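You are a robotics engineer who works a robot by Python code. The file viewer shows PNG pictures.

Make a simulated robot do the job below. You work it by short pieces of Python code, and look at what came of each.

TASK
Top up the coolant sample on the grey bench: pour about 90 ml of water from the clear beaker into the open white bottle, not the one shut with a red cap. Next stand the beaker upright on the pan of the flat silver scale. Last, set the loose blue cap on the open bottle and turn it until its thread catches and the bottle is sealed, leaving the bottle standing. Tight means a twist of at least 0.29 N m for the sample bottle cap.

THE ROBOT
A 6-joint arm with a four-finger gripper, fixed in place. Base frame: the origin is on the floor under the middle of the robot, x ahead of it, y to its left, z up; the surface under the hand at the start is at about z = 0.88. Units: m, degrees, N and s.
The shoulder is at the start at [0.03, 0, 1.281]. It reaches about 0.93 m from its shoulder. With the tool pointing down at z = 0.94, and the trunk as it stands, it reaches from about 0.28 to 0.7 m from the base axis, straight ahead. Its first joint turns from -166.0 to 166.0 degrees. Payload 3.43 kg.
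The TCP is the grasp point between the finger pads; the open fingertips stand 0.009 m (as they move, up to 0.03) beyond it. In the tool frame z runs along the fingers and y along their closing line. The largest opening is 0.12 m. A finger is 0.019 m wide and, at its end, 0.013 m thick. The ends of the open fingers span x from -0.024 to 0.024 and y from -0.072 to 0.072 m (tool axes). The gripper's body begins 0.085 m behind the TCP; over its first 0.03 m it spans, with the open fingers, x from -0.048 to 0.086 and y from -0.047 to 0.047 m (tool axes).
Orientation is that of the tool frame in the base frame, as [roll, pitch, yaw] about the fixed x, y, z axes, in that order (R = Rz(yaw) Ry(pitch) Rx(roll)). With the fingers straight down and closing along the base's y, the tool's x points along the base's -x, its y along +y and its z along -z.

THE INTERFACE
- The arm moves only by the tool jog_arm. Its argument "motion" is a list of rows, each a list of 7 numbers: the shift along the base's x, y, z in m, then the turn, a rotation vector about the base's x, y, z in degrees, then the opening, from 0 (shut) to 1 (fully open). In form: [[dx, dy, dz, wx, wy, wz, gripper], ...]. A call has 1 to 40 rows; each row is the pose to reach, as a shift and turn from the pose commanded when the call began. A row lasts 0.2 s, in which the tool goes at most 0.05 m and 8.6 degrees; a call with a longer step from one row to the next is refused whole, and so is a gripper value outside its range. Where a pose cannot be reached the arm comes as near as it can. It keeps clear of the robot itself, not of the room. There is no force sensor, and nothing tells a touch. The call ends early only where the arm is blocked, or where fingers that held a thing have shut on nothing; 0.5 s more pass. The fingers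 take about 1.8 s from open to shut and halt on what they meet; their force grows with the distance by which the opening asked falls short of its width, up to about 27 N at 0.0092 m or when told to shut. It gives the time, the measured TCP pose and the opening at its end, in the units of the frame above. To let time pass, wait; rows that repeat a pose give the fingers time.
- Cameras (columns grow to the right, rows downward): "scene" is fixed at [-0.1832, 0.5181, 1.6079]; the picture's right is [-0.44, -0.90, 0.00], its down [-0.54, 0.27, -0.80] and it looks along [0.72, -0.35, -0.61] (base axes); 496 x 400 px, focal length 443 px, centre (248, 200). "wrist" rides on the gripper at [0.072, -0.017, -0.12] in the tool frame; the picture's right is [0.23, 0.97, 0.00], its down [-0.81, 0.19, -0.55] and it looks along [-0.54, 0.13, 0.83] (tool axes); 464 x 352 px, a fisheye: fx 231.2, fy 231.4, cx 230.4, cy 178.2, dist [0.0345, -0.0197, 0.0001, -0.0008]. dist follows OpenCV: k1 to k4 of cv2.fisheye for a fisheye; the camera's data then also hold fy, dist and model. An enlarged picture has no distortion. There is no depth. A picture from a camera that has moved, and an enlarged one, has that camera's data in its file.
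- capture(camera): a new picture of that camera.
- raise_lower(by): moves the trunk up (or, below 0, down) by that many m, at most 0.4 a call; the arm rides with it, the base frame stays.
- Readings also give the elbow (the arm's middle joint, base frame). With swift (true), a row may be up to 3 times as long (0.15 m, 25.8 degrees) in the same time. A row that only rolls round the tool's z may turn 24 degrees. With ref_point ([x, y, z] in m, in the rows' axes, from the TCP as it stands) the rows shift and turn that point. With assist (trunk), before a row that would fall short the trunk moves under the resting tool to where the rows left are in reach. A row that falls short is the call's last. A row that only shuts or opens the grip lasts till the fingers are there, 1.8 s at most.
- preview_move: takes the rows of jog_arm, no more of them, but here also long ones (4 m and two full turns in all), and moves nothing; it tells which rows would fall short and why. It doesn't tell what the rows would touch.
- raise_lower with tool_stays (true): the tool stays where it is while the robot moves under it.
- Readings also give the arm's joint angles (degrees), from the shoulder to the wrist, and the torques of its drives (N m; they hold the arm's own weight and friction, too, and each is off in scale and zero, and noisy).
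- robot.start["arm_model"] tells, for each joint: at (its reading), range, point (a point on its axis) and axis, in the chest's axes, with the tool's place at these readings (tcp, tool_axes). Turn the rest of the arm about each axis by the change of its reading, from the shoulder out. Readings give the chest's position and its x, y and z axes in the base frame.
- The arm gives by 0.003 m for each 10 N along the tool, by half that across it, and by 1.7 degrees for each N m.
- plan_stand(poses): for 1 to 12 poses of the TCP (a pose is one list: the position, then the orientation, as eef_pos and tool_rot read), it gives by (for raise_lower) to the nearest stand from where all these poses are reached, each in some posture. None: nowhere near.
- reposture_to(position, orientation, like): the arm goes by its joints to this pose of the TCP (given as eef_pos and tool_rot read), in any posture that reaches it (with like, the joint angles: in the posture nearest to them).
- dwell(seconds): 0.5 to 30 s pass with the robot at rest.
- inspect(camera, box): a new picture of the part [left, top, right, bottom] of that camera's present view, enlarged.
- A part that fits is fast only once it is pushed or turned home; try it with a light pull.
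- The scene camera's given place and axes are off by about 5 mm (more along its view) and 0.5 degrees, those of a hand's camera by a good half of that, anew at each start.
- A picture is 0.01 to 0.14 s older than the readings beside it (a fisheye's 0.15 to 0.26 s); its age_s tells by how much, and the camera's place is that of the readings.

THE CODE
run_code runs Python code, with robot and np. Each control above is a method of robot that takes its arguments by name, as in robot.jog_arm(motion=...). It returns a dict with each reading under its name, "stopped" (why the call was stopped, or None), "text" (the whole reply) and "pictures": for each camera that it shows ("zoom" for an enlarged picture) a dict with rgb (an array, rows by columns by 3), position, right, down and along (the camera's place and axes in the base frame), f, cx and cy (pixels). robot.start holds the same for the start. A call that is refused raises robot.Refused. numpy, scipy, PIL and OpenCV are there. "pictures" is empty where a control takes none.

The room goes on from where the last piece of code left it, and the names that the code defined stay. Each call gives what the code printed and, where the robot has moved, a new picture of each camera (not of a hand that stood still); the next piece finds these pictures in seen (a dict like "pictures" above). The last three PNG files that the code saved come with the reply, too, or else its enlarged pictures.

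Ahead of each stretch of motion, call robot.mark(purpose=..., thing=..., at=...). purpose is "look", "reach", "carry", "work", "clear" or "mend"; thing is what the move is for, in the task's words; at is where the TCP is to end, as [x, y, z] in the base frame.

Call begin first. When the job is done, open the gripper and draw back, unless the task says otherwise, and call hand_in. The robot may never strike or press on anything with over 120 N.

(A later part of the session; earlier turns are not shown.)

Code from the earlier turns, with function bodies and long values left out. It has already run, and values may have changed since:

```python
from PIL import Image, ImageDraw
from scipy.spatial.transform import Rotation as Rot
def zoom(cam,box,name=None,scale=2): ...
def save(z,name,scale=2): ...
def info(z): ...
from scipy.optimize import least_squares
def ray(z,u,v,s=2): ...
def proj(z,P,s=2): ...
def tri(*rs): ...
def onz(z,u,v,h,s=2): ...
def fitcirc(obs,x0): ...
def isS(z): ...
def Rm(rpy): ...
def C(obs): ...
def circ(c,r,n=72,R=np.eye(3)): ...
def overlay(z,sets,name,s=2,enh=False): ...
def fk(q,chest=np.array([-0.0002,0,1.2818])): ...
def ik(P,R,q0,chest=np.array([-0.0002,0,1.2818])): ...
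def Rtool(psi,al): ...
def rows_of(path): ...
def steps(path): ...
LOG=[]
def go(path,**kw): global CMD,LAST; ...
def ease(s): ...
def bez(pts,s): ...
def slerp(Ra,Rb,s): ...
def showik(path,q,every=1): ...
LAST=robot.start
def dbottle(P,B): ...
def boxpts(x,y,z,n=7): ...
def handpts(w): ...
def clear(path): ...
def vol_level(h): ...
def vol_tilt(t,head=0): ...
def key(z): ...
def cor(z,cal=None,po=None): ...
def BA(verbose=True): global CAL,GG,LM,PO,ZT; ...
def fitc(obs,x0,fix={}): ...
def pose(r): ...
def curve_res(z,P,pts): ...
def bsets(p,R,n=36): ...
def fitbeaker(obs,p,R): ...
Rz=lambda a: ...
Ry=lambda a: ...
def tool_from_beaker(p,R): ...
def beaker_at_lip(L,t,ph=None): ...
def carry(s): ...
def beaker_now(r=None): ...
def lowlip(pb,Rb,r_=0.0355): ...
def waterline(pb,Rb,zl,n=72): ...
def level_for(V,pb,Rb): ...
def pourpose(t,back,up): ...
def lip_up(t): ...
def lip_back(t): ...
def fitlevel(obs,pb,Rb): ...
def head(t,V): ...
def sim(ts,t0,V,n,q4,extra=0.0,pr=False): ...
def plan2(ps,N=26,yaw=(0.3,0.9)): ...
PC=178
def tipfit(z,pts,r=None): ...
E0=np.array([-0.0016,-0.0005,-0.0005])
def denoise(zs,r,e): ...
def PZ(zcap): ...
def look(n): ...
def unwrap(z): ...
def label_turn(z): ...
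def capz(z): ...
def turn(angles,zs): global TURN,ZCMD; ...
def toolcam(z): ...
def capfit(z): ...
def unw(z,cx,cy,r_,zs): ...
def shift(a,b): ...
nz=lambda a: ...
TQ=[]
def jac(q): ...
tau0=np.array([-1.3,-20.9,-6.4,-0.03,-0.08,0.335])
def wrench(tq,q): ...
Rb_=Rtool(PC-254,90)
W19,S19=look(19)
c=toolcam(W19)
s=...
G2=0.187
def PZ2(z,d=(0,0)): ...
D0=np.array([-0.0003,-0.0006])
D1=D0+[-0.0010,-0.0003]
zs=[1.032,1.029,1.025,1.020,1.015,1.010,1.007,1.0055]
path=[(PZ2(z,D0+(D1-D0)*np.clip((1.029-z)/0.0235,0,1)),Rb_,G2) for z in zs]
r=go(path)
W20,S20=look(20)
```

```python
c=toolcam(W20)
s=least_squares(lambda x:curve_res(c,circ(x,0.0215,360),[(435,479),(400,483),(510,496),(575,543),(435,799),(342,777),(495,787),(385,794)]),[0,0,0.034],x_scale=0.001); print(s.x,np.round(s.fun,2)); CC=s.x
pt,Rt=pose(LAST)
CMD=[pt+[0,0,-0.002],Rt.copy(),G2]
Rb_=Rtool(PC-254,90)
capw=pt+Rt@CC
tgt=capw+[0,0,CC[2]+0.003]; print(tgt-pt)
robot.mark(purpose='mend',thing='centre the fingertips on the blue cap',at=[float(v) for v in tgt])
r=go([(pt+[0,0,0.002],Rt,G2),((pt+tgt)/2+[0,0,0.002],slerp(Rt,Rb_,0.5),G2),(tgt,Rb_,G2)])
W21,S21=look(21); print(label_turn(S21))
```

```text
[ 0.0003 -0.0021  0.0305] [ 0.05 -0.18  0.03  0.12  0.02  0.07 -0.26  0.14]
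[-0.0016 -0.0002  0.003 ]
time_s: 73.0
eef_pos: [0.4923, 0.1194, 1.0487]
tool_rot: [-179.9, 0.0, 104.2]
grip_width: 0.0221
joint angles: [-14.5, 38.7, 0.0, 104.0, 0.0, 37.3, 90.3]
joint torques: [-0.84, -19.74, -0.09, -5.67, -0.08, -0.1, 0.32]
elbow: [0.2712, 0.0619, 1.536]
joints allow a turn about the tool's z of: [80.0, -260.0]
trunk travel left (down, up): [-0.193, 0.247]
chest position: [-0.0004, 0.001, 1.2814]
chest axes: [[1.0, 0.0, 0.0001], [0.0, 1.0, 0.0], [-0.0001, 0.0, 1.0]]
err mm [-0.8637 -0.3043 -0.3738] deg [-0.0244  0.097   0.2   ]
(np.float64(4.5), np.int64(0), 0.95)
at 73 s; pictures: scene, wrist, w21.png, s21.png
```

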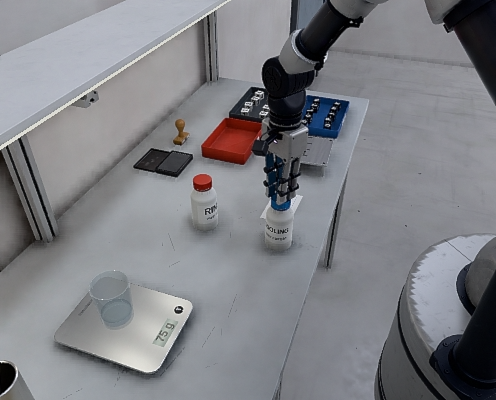

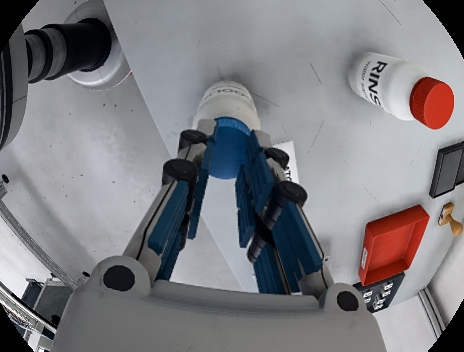

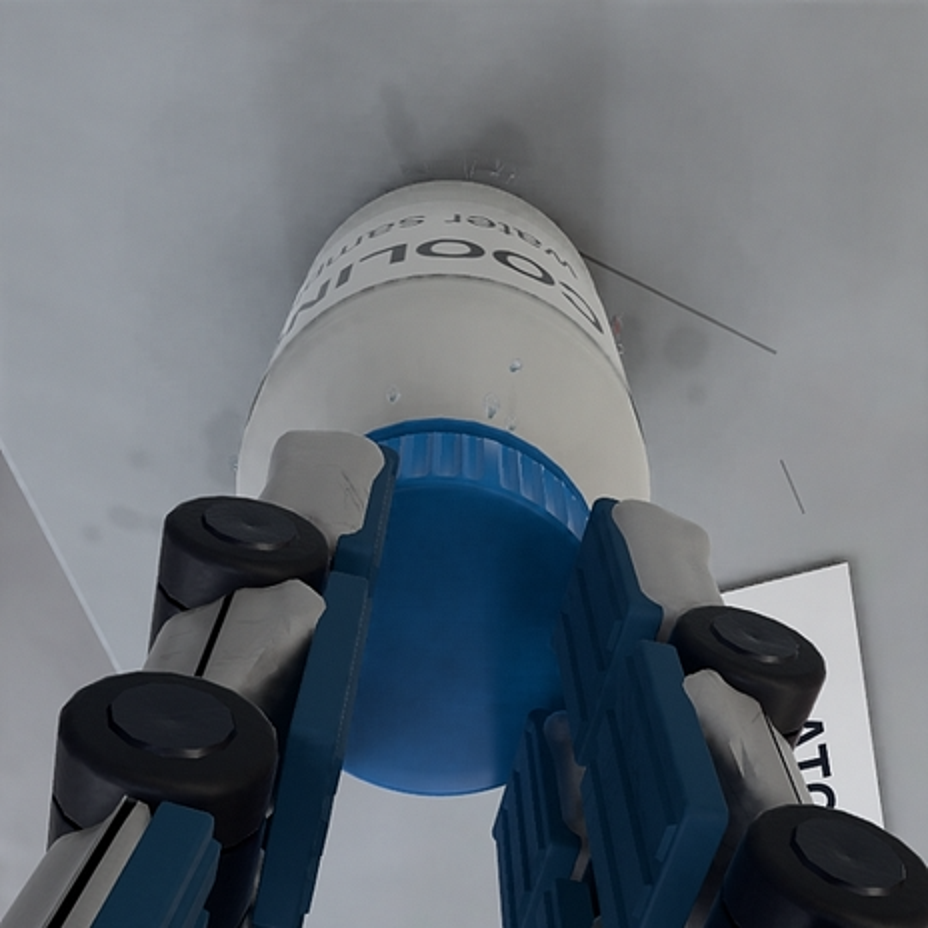

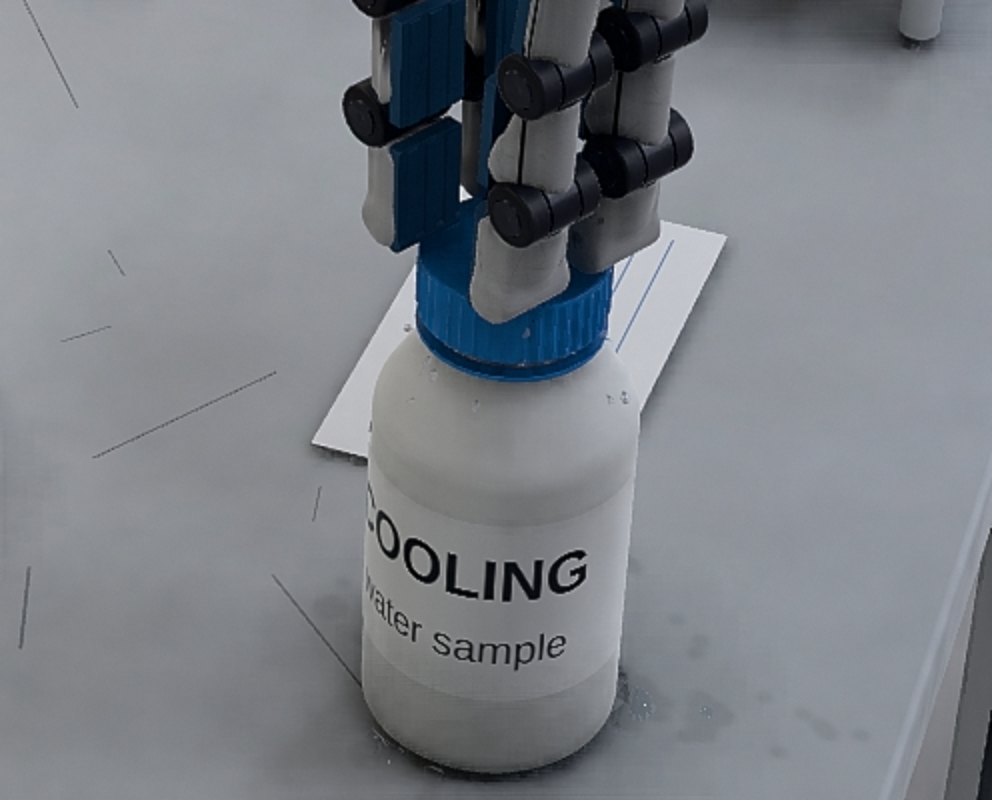

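```python
c=toolcam(W21)
s=least_squares(lambda x:curve_res(c,circ(x,0.0215,360),[(442,476),(400,481),(515,492),(578,537),(442,796),(343,769),(498,786),(388,788)]),[0,0,0.034],x_scale=0.001); print(s.x,np.round(s.fun,2))
Pcon=CMD[0]+Rb_@(s.x-[0.0003,0,0.0303]); print(Pcon-CMD[0])
robot.mark(purpose='work',thing='press on the blue cap and twist it tight',at=[float(v) for v in Pcon])
r=go([(Pcon-[0,0,d],Rb_,G2) for d in (-0.0005,0.003,0.008,0.013,0.017,0.0188)])
print(wrench(r['joint torques'],r['joint angles']))
W22,S22=look(22); print(label_turn(S22))
if r['stopped'] is None:
    r=go([(Pcon-[0,0,0.0188],Rtool(PC-a,90),G2) for a in (257,261,265,269)]); print(wrench(r['joint torques'],r['joint angles']))
    W23,S23=look(23); print(label_turn(S23))
```

```text
[ 0.0004 -0.0012  0.0314] [ 0.08 -0.1   0.03 -0.02  0.1  -0.01 -0.09  0.01]
[-0.0012 -0.0002 -0.0011]
time_s: 74.4
eef_pos: [0.4918, 0.1194, 1.0449]
tool_rot: [180.0, 0.1, 104.2]
grip_width: 0.0225
joint angles: [-14.5, 39.4, 0.0, 103.7, -0.2, 36.9, 90.5]
joint torques: [-2.25, -1.65, 0.42, -0.2, 0.12, -1.42, 0.39]
elbow: [0.274, 0.0633, 1.5317]
joints allow a turn about the tool's z of: [80.0, -260.0]
trunk travel left (down, up): [-0.193, 0.247]
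chest position: [-0.0031, -0.0004, 1.2817]
chest axes: [[1.0, 0.0, 0.0026], [0.0, 1.0, 0.0008], [-0.0026, -0.0008, 1.0]]
err mm [-0.1796 -0.1538 15.6849] deg [-0.097  -0.0244  0.2   ]
[  8.0552   4.2471 -42.8189  -0.5622   0.7458  -0.0566]
(np.float64(4.0), np.int64(1), 0.96)
time_s: 75.6
eef_pos: [0.4945, 0.1195, 1.0456]
tool_rot: [179.7, -0.2, 89.4]
grip_width: 0.0221
joint angles: [-14.5, 39.5, 0.0, 103.4, 0.2, 36.9, 104.8]
joint torques: [0.02, -1.26, 0.17, 2.24, -0.09, -0.13, 0.69]
elbow: [0.274, 0.0633, 1.5317]
joints allow a turn about the tool's z of: [60.0, -270.0]
trunk travel left (down, up): [-0.193, 0.247]
chest position: [-0.0024, 0.0001, 1.2815]
chest axes: [[1.0, 0.0, 0.002], [0.0, 1.0, 0.0003], [-0.002, -0.0003, 1.0]]
err mm [ 2.5204 -0.0538 16.3849] deg [ 0.1958 -0.3028  0.3995]
[  2.8834  -1.3268 -40.9699  -0.1784   0.5025  -0.3542]
(np.float64(-16.5), np.int64(4), 0.91)
at 76 s; pictures: scene, wrist, s22.png, w23.png, s23.png
```

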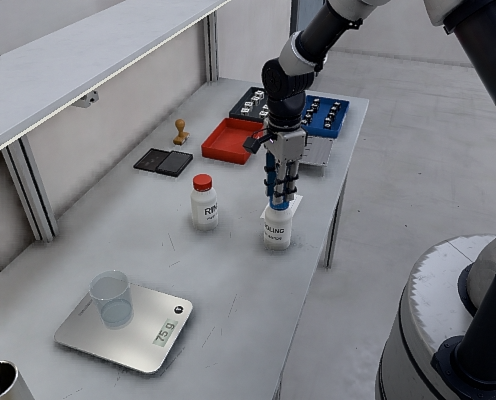

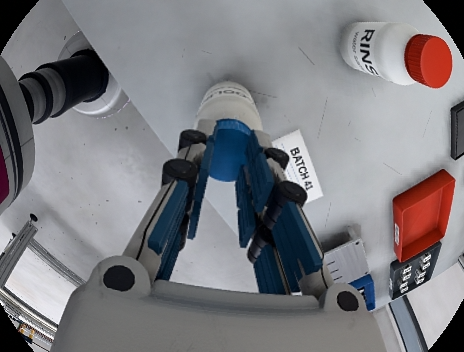

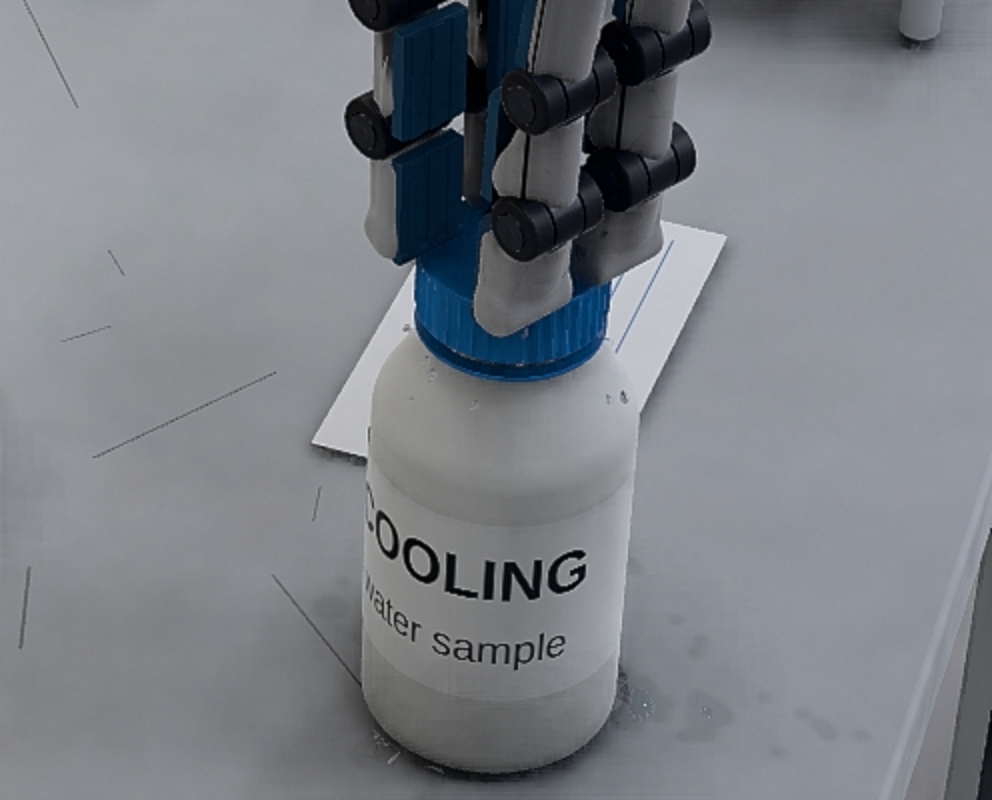

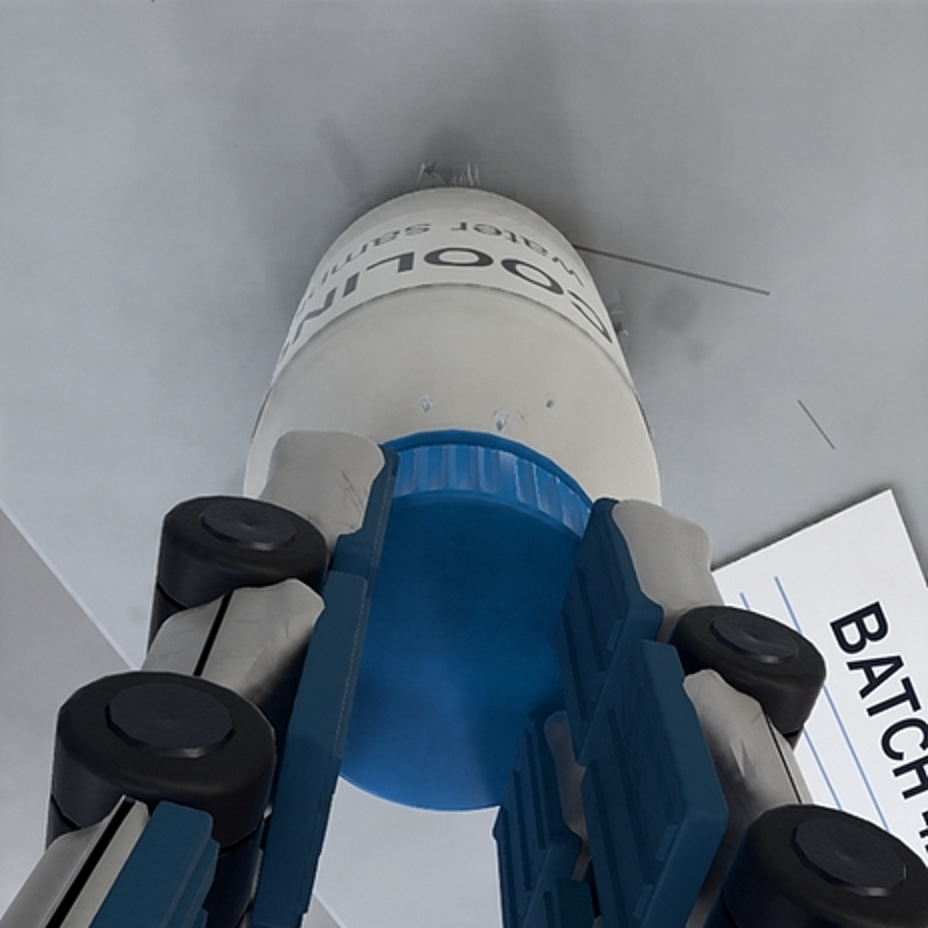

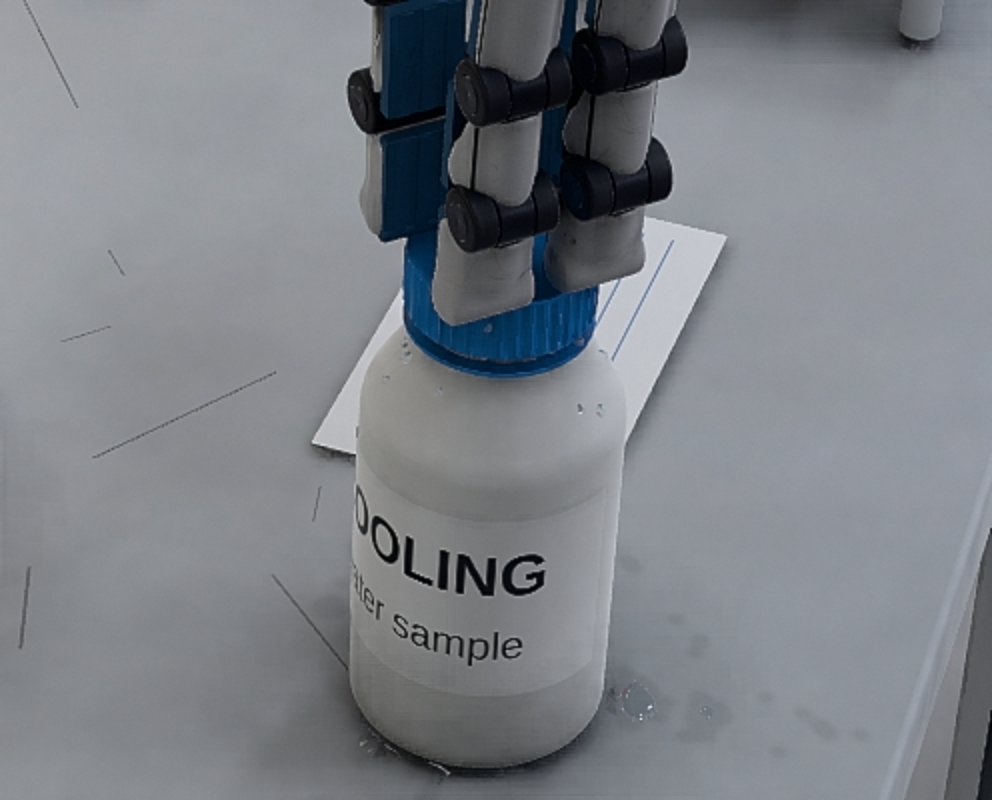

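```python
r=go([(Pcon-[0,0,d],Rtool(PC-a,90),G2) for d,a in ((0.0208,269),(0.0221,269.5),(0.0222,272),(0.0222,275),(0.0222,278.5))]); print(wrench(r['joint torques'],r['joint angles']))
if r['stopped'] is None:
    for i in range(2):
        q=robot.dwell(seconds=0.5); print(q['joint torques'],q['tool_rot'],q['joint angles'])
W24,S24=look(24); print(label_turn(S24))
ims=[unw(z,0.0004,0,0.0217,0.028+np.arange(0.001,0.015,0.0002)) for z in (W22,W23,W24)]
labs=[unw(z,0.0004,0,0.0303,0.028+np.arange(0.05,0.11,0.0005)) for z in (W22,W23,W24)]
for i in (0,1): print('ribs',shift(ims[i],ims[i+1]),'label',shift(labs[i],labs[i+1]))
Image.fromarray(np.vstack([nz(a) for a in ims+labs]).astype(np.uint8)).resize((1150,1140)).save('u.png')
```

```text
time_s: 77.2
eef_pos: [0.4944, 0.1195, 1.0451]
tool_rot: [179.4, -0.4, 80.4]
grip_width: 0.0227
joint angles: [-14.4, 39.6, 0.0, 103.4, 0.2, 36.5, 113.9]
joint torques: [-0.11, 1.95, -0.27, 3.52, 0.21, 0.05, 0.83]
elbow: [0.2762, 0.0653, 1.5292]
joints allow a turn about the tool's z of: [50.0, -280.0]
trunk travel left (down, up): [-0.193, 0.247]
chest position: [-0.0029, -0.0003, 1.2816]
chest axes: [[1.0, 0.0, 0.0024], [0.0, 1.0, 0.0006], [-0.0024, -0.0006, 1.0]]
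err mm [ 2.4204 -0.0538 19.2849] deg [ 0.2892 -0.6606  0.8979]
[  3.9703  -0.4713 -47.2603  -0.1137   0.9608  -0.4919]
[-0.47, 1.71, 0.3, 3.55, 0.03, 0.06, 0.68] [179.4, -0.4, 80.3] [-14.4, 39.6, 0.0, 103.4, 0.2, 36.5, 114.1]
[-0.6, 1.66, 0.21, 3.65, 0.03, 0.01, 0.65] [179.4, -0.5, 80.1] [-14.4, 39.6, 0.0, 103.4, 0.2, 36.5, 114.1]
(np.float64(-26.5), np.int64(5), 0.85)
ribs [(0.2, 0.98)] label [(-22.8, 0.58), (-0.6, 0.94), (21.4, 0.59)]
ribs [(0.2, 0.97)] label [(-22.6, 0.58), (-0.4, 0.97), (21.4, 0.61)]
at 78 s; pictures: scene, wrist, w24.png, s24.png, u.png
```

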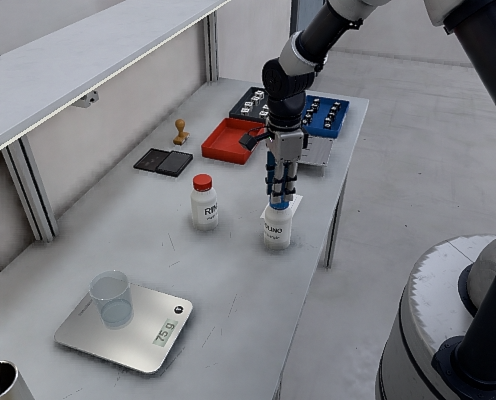

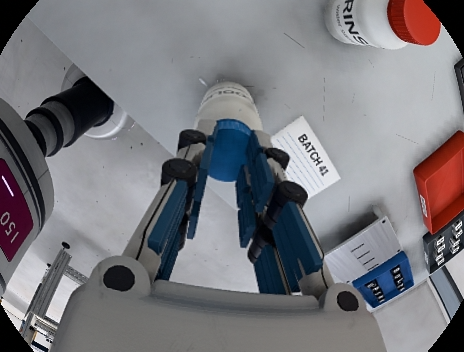

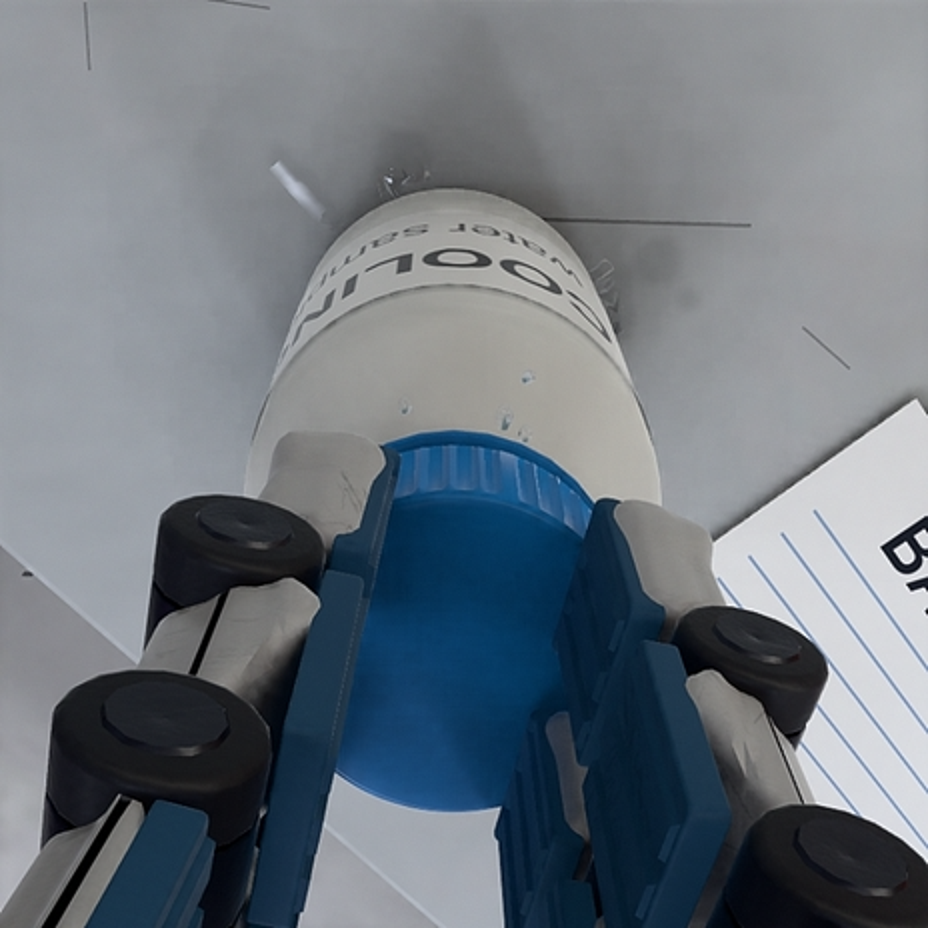

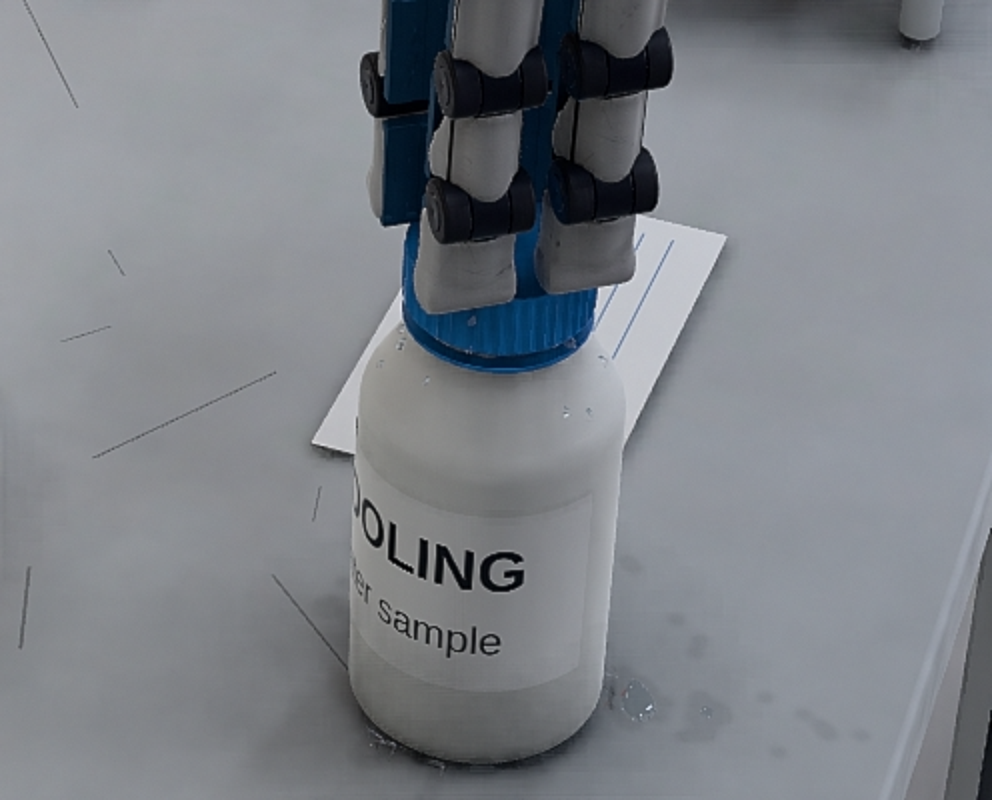

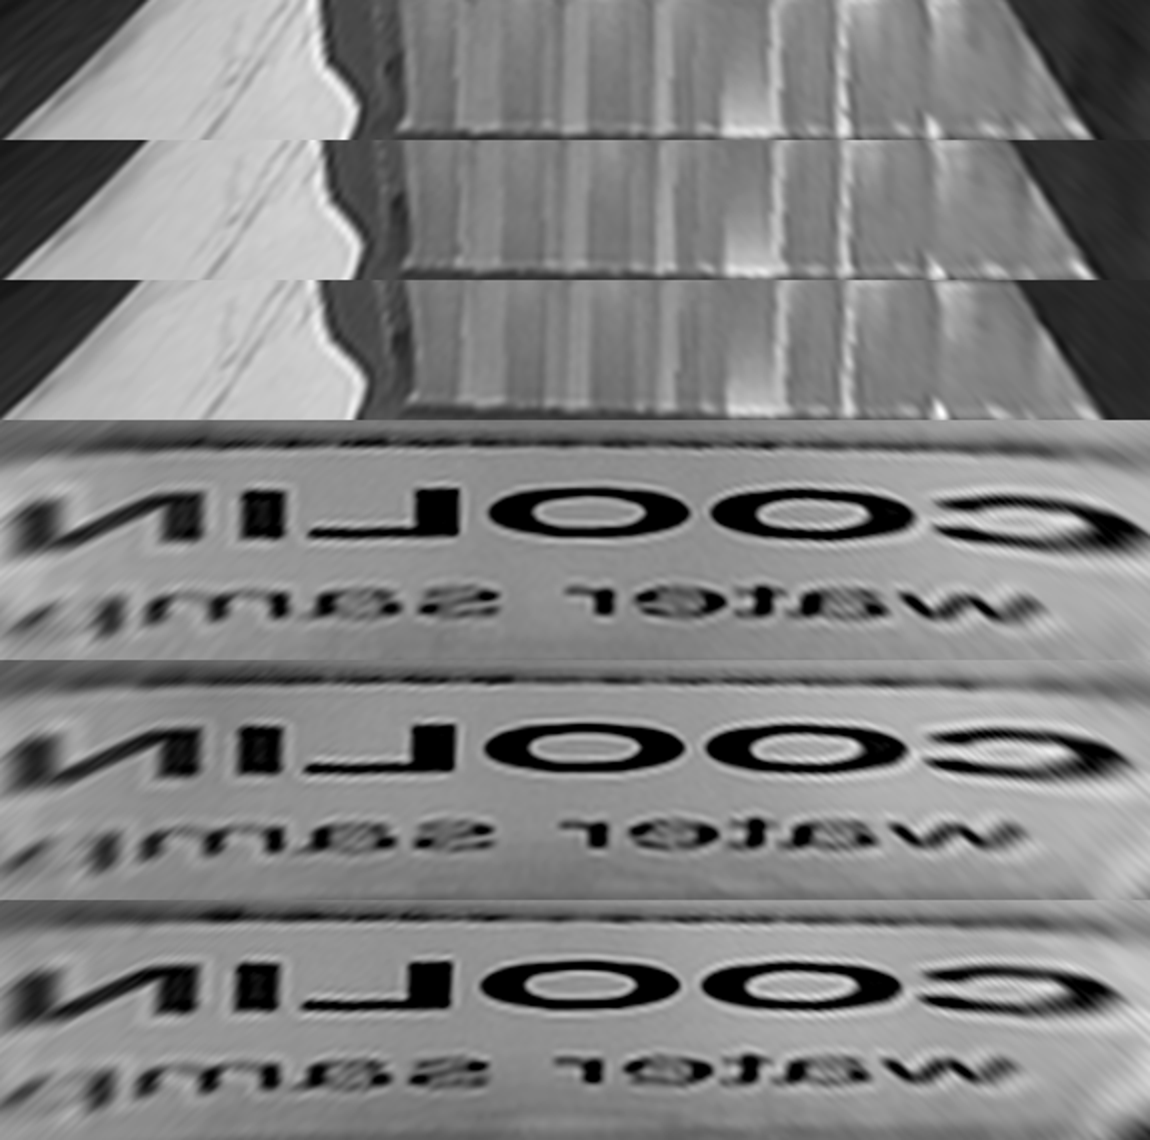

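```python
Re=CMD[1].copy()
seq=[(0.0002,-0.019,G2),(0.0008,-0.012,G2),(0.0015,-0.005,G2),(0.002,0.002,G2),(0.002,0.014,G2),(0.002,0.034,0.3),(0.002,0.06,0.43),(0.002,0.088,0.56),(0.002,0.114,0.69),(0.002,0.134,0.82),(0.002,0.146,0.93),(0.002,0.15,1.0)]
robot.mark(purpose='clear',thing='capped white bottle',at=[float(v) for v in Pcon+[0.002,0,0.15]])
r=go([(Pcon+[dx,0,dz],Re,g) for dx,dz,g in seq])
S25=zoom('scene',[175,160,315,273],'s25'); print(capz(S25),label_turn(S25))
S26=zoom('scene',[48,250,212,384],'s26')
W25=zoom('wrist',[150,20,320,190],'w25')
```

```text
time_s: 80.8
eef_pos: [0.493, 0.1178, 1.1991]
tool_rot: [-179.6, -0.3, 79.7]
grip_width: 0.1203
joint angles: [-14.0, 24.9, 0.0, 97.0, 0.5, 58.4, 114.1]
joint torques: [-1.14, -18.03, 0.45, -8.24, -0.11, 0.05, 0.28]
elbow: [0.2078, 0.0418, 1.5846]
joints allow a turn about the tool's z of: [50.0, -280.0]
trunk travel left (down, up): [-0.193, 0.247]
chest position: [-0.0003, -0.0001, 1.2821]
chest axes: [[1.0, 0.0, 0.0001], [0.0, 1.0, 0.0], [-0.0001, 0.0, 1.0]]
err mm [-0.9796 -1.7538  1.0849] deg [0.3673 0.3393 0.201 ]
1.0185 (np.float64(-26.5), np.int64(5), 0.84)
at 81 s; pictures: scene, wrist, s25.png, s26.png, w25.png
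```

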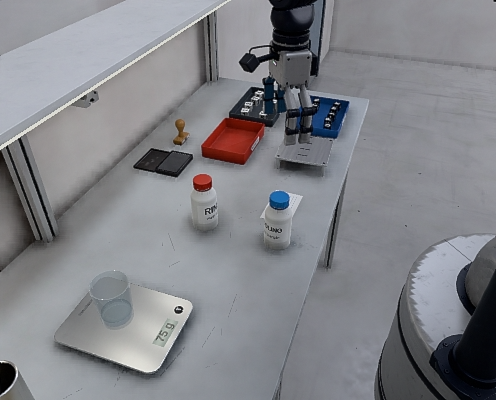

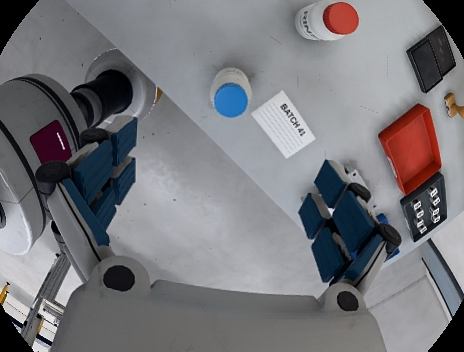

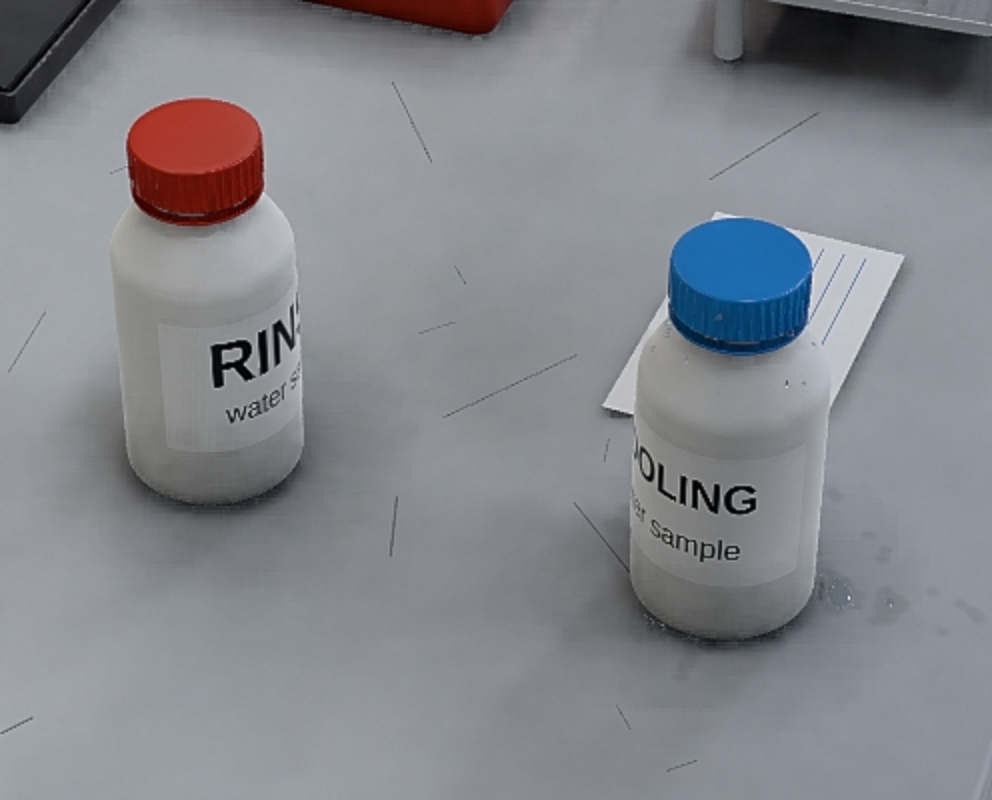

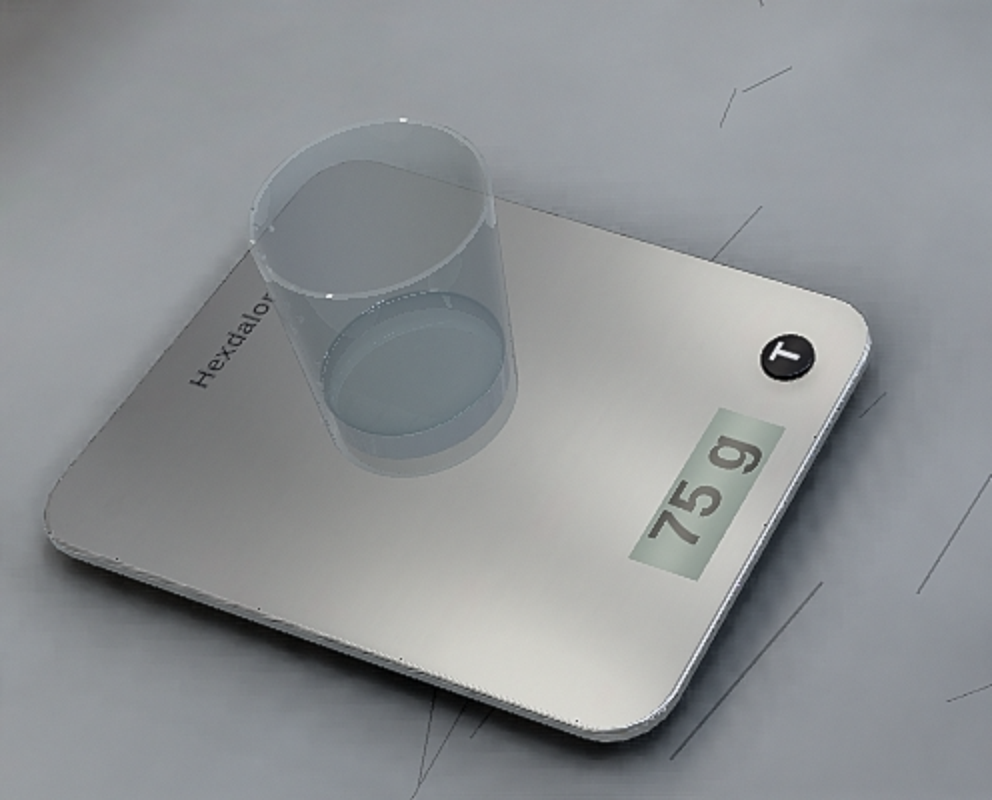

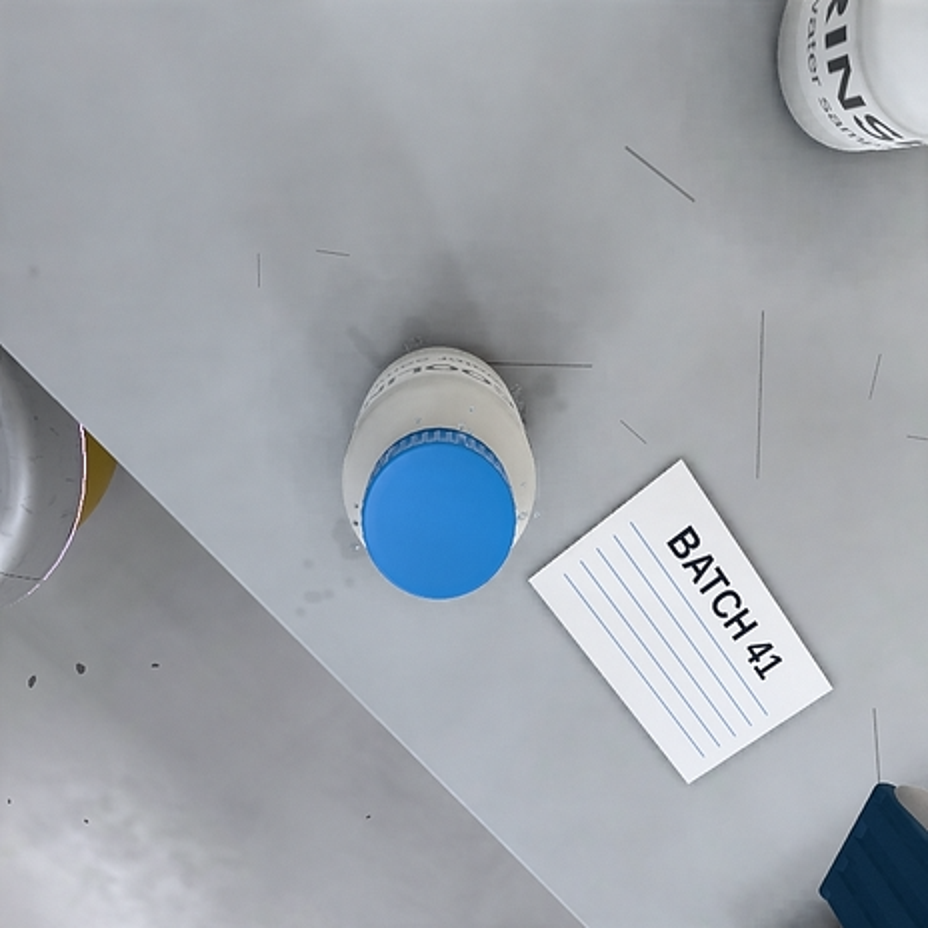

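Request:
hand_in()

```text
Handed in.
```

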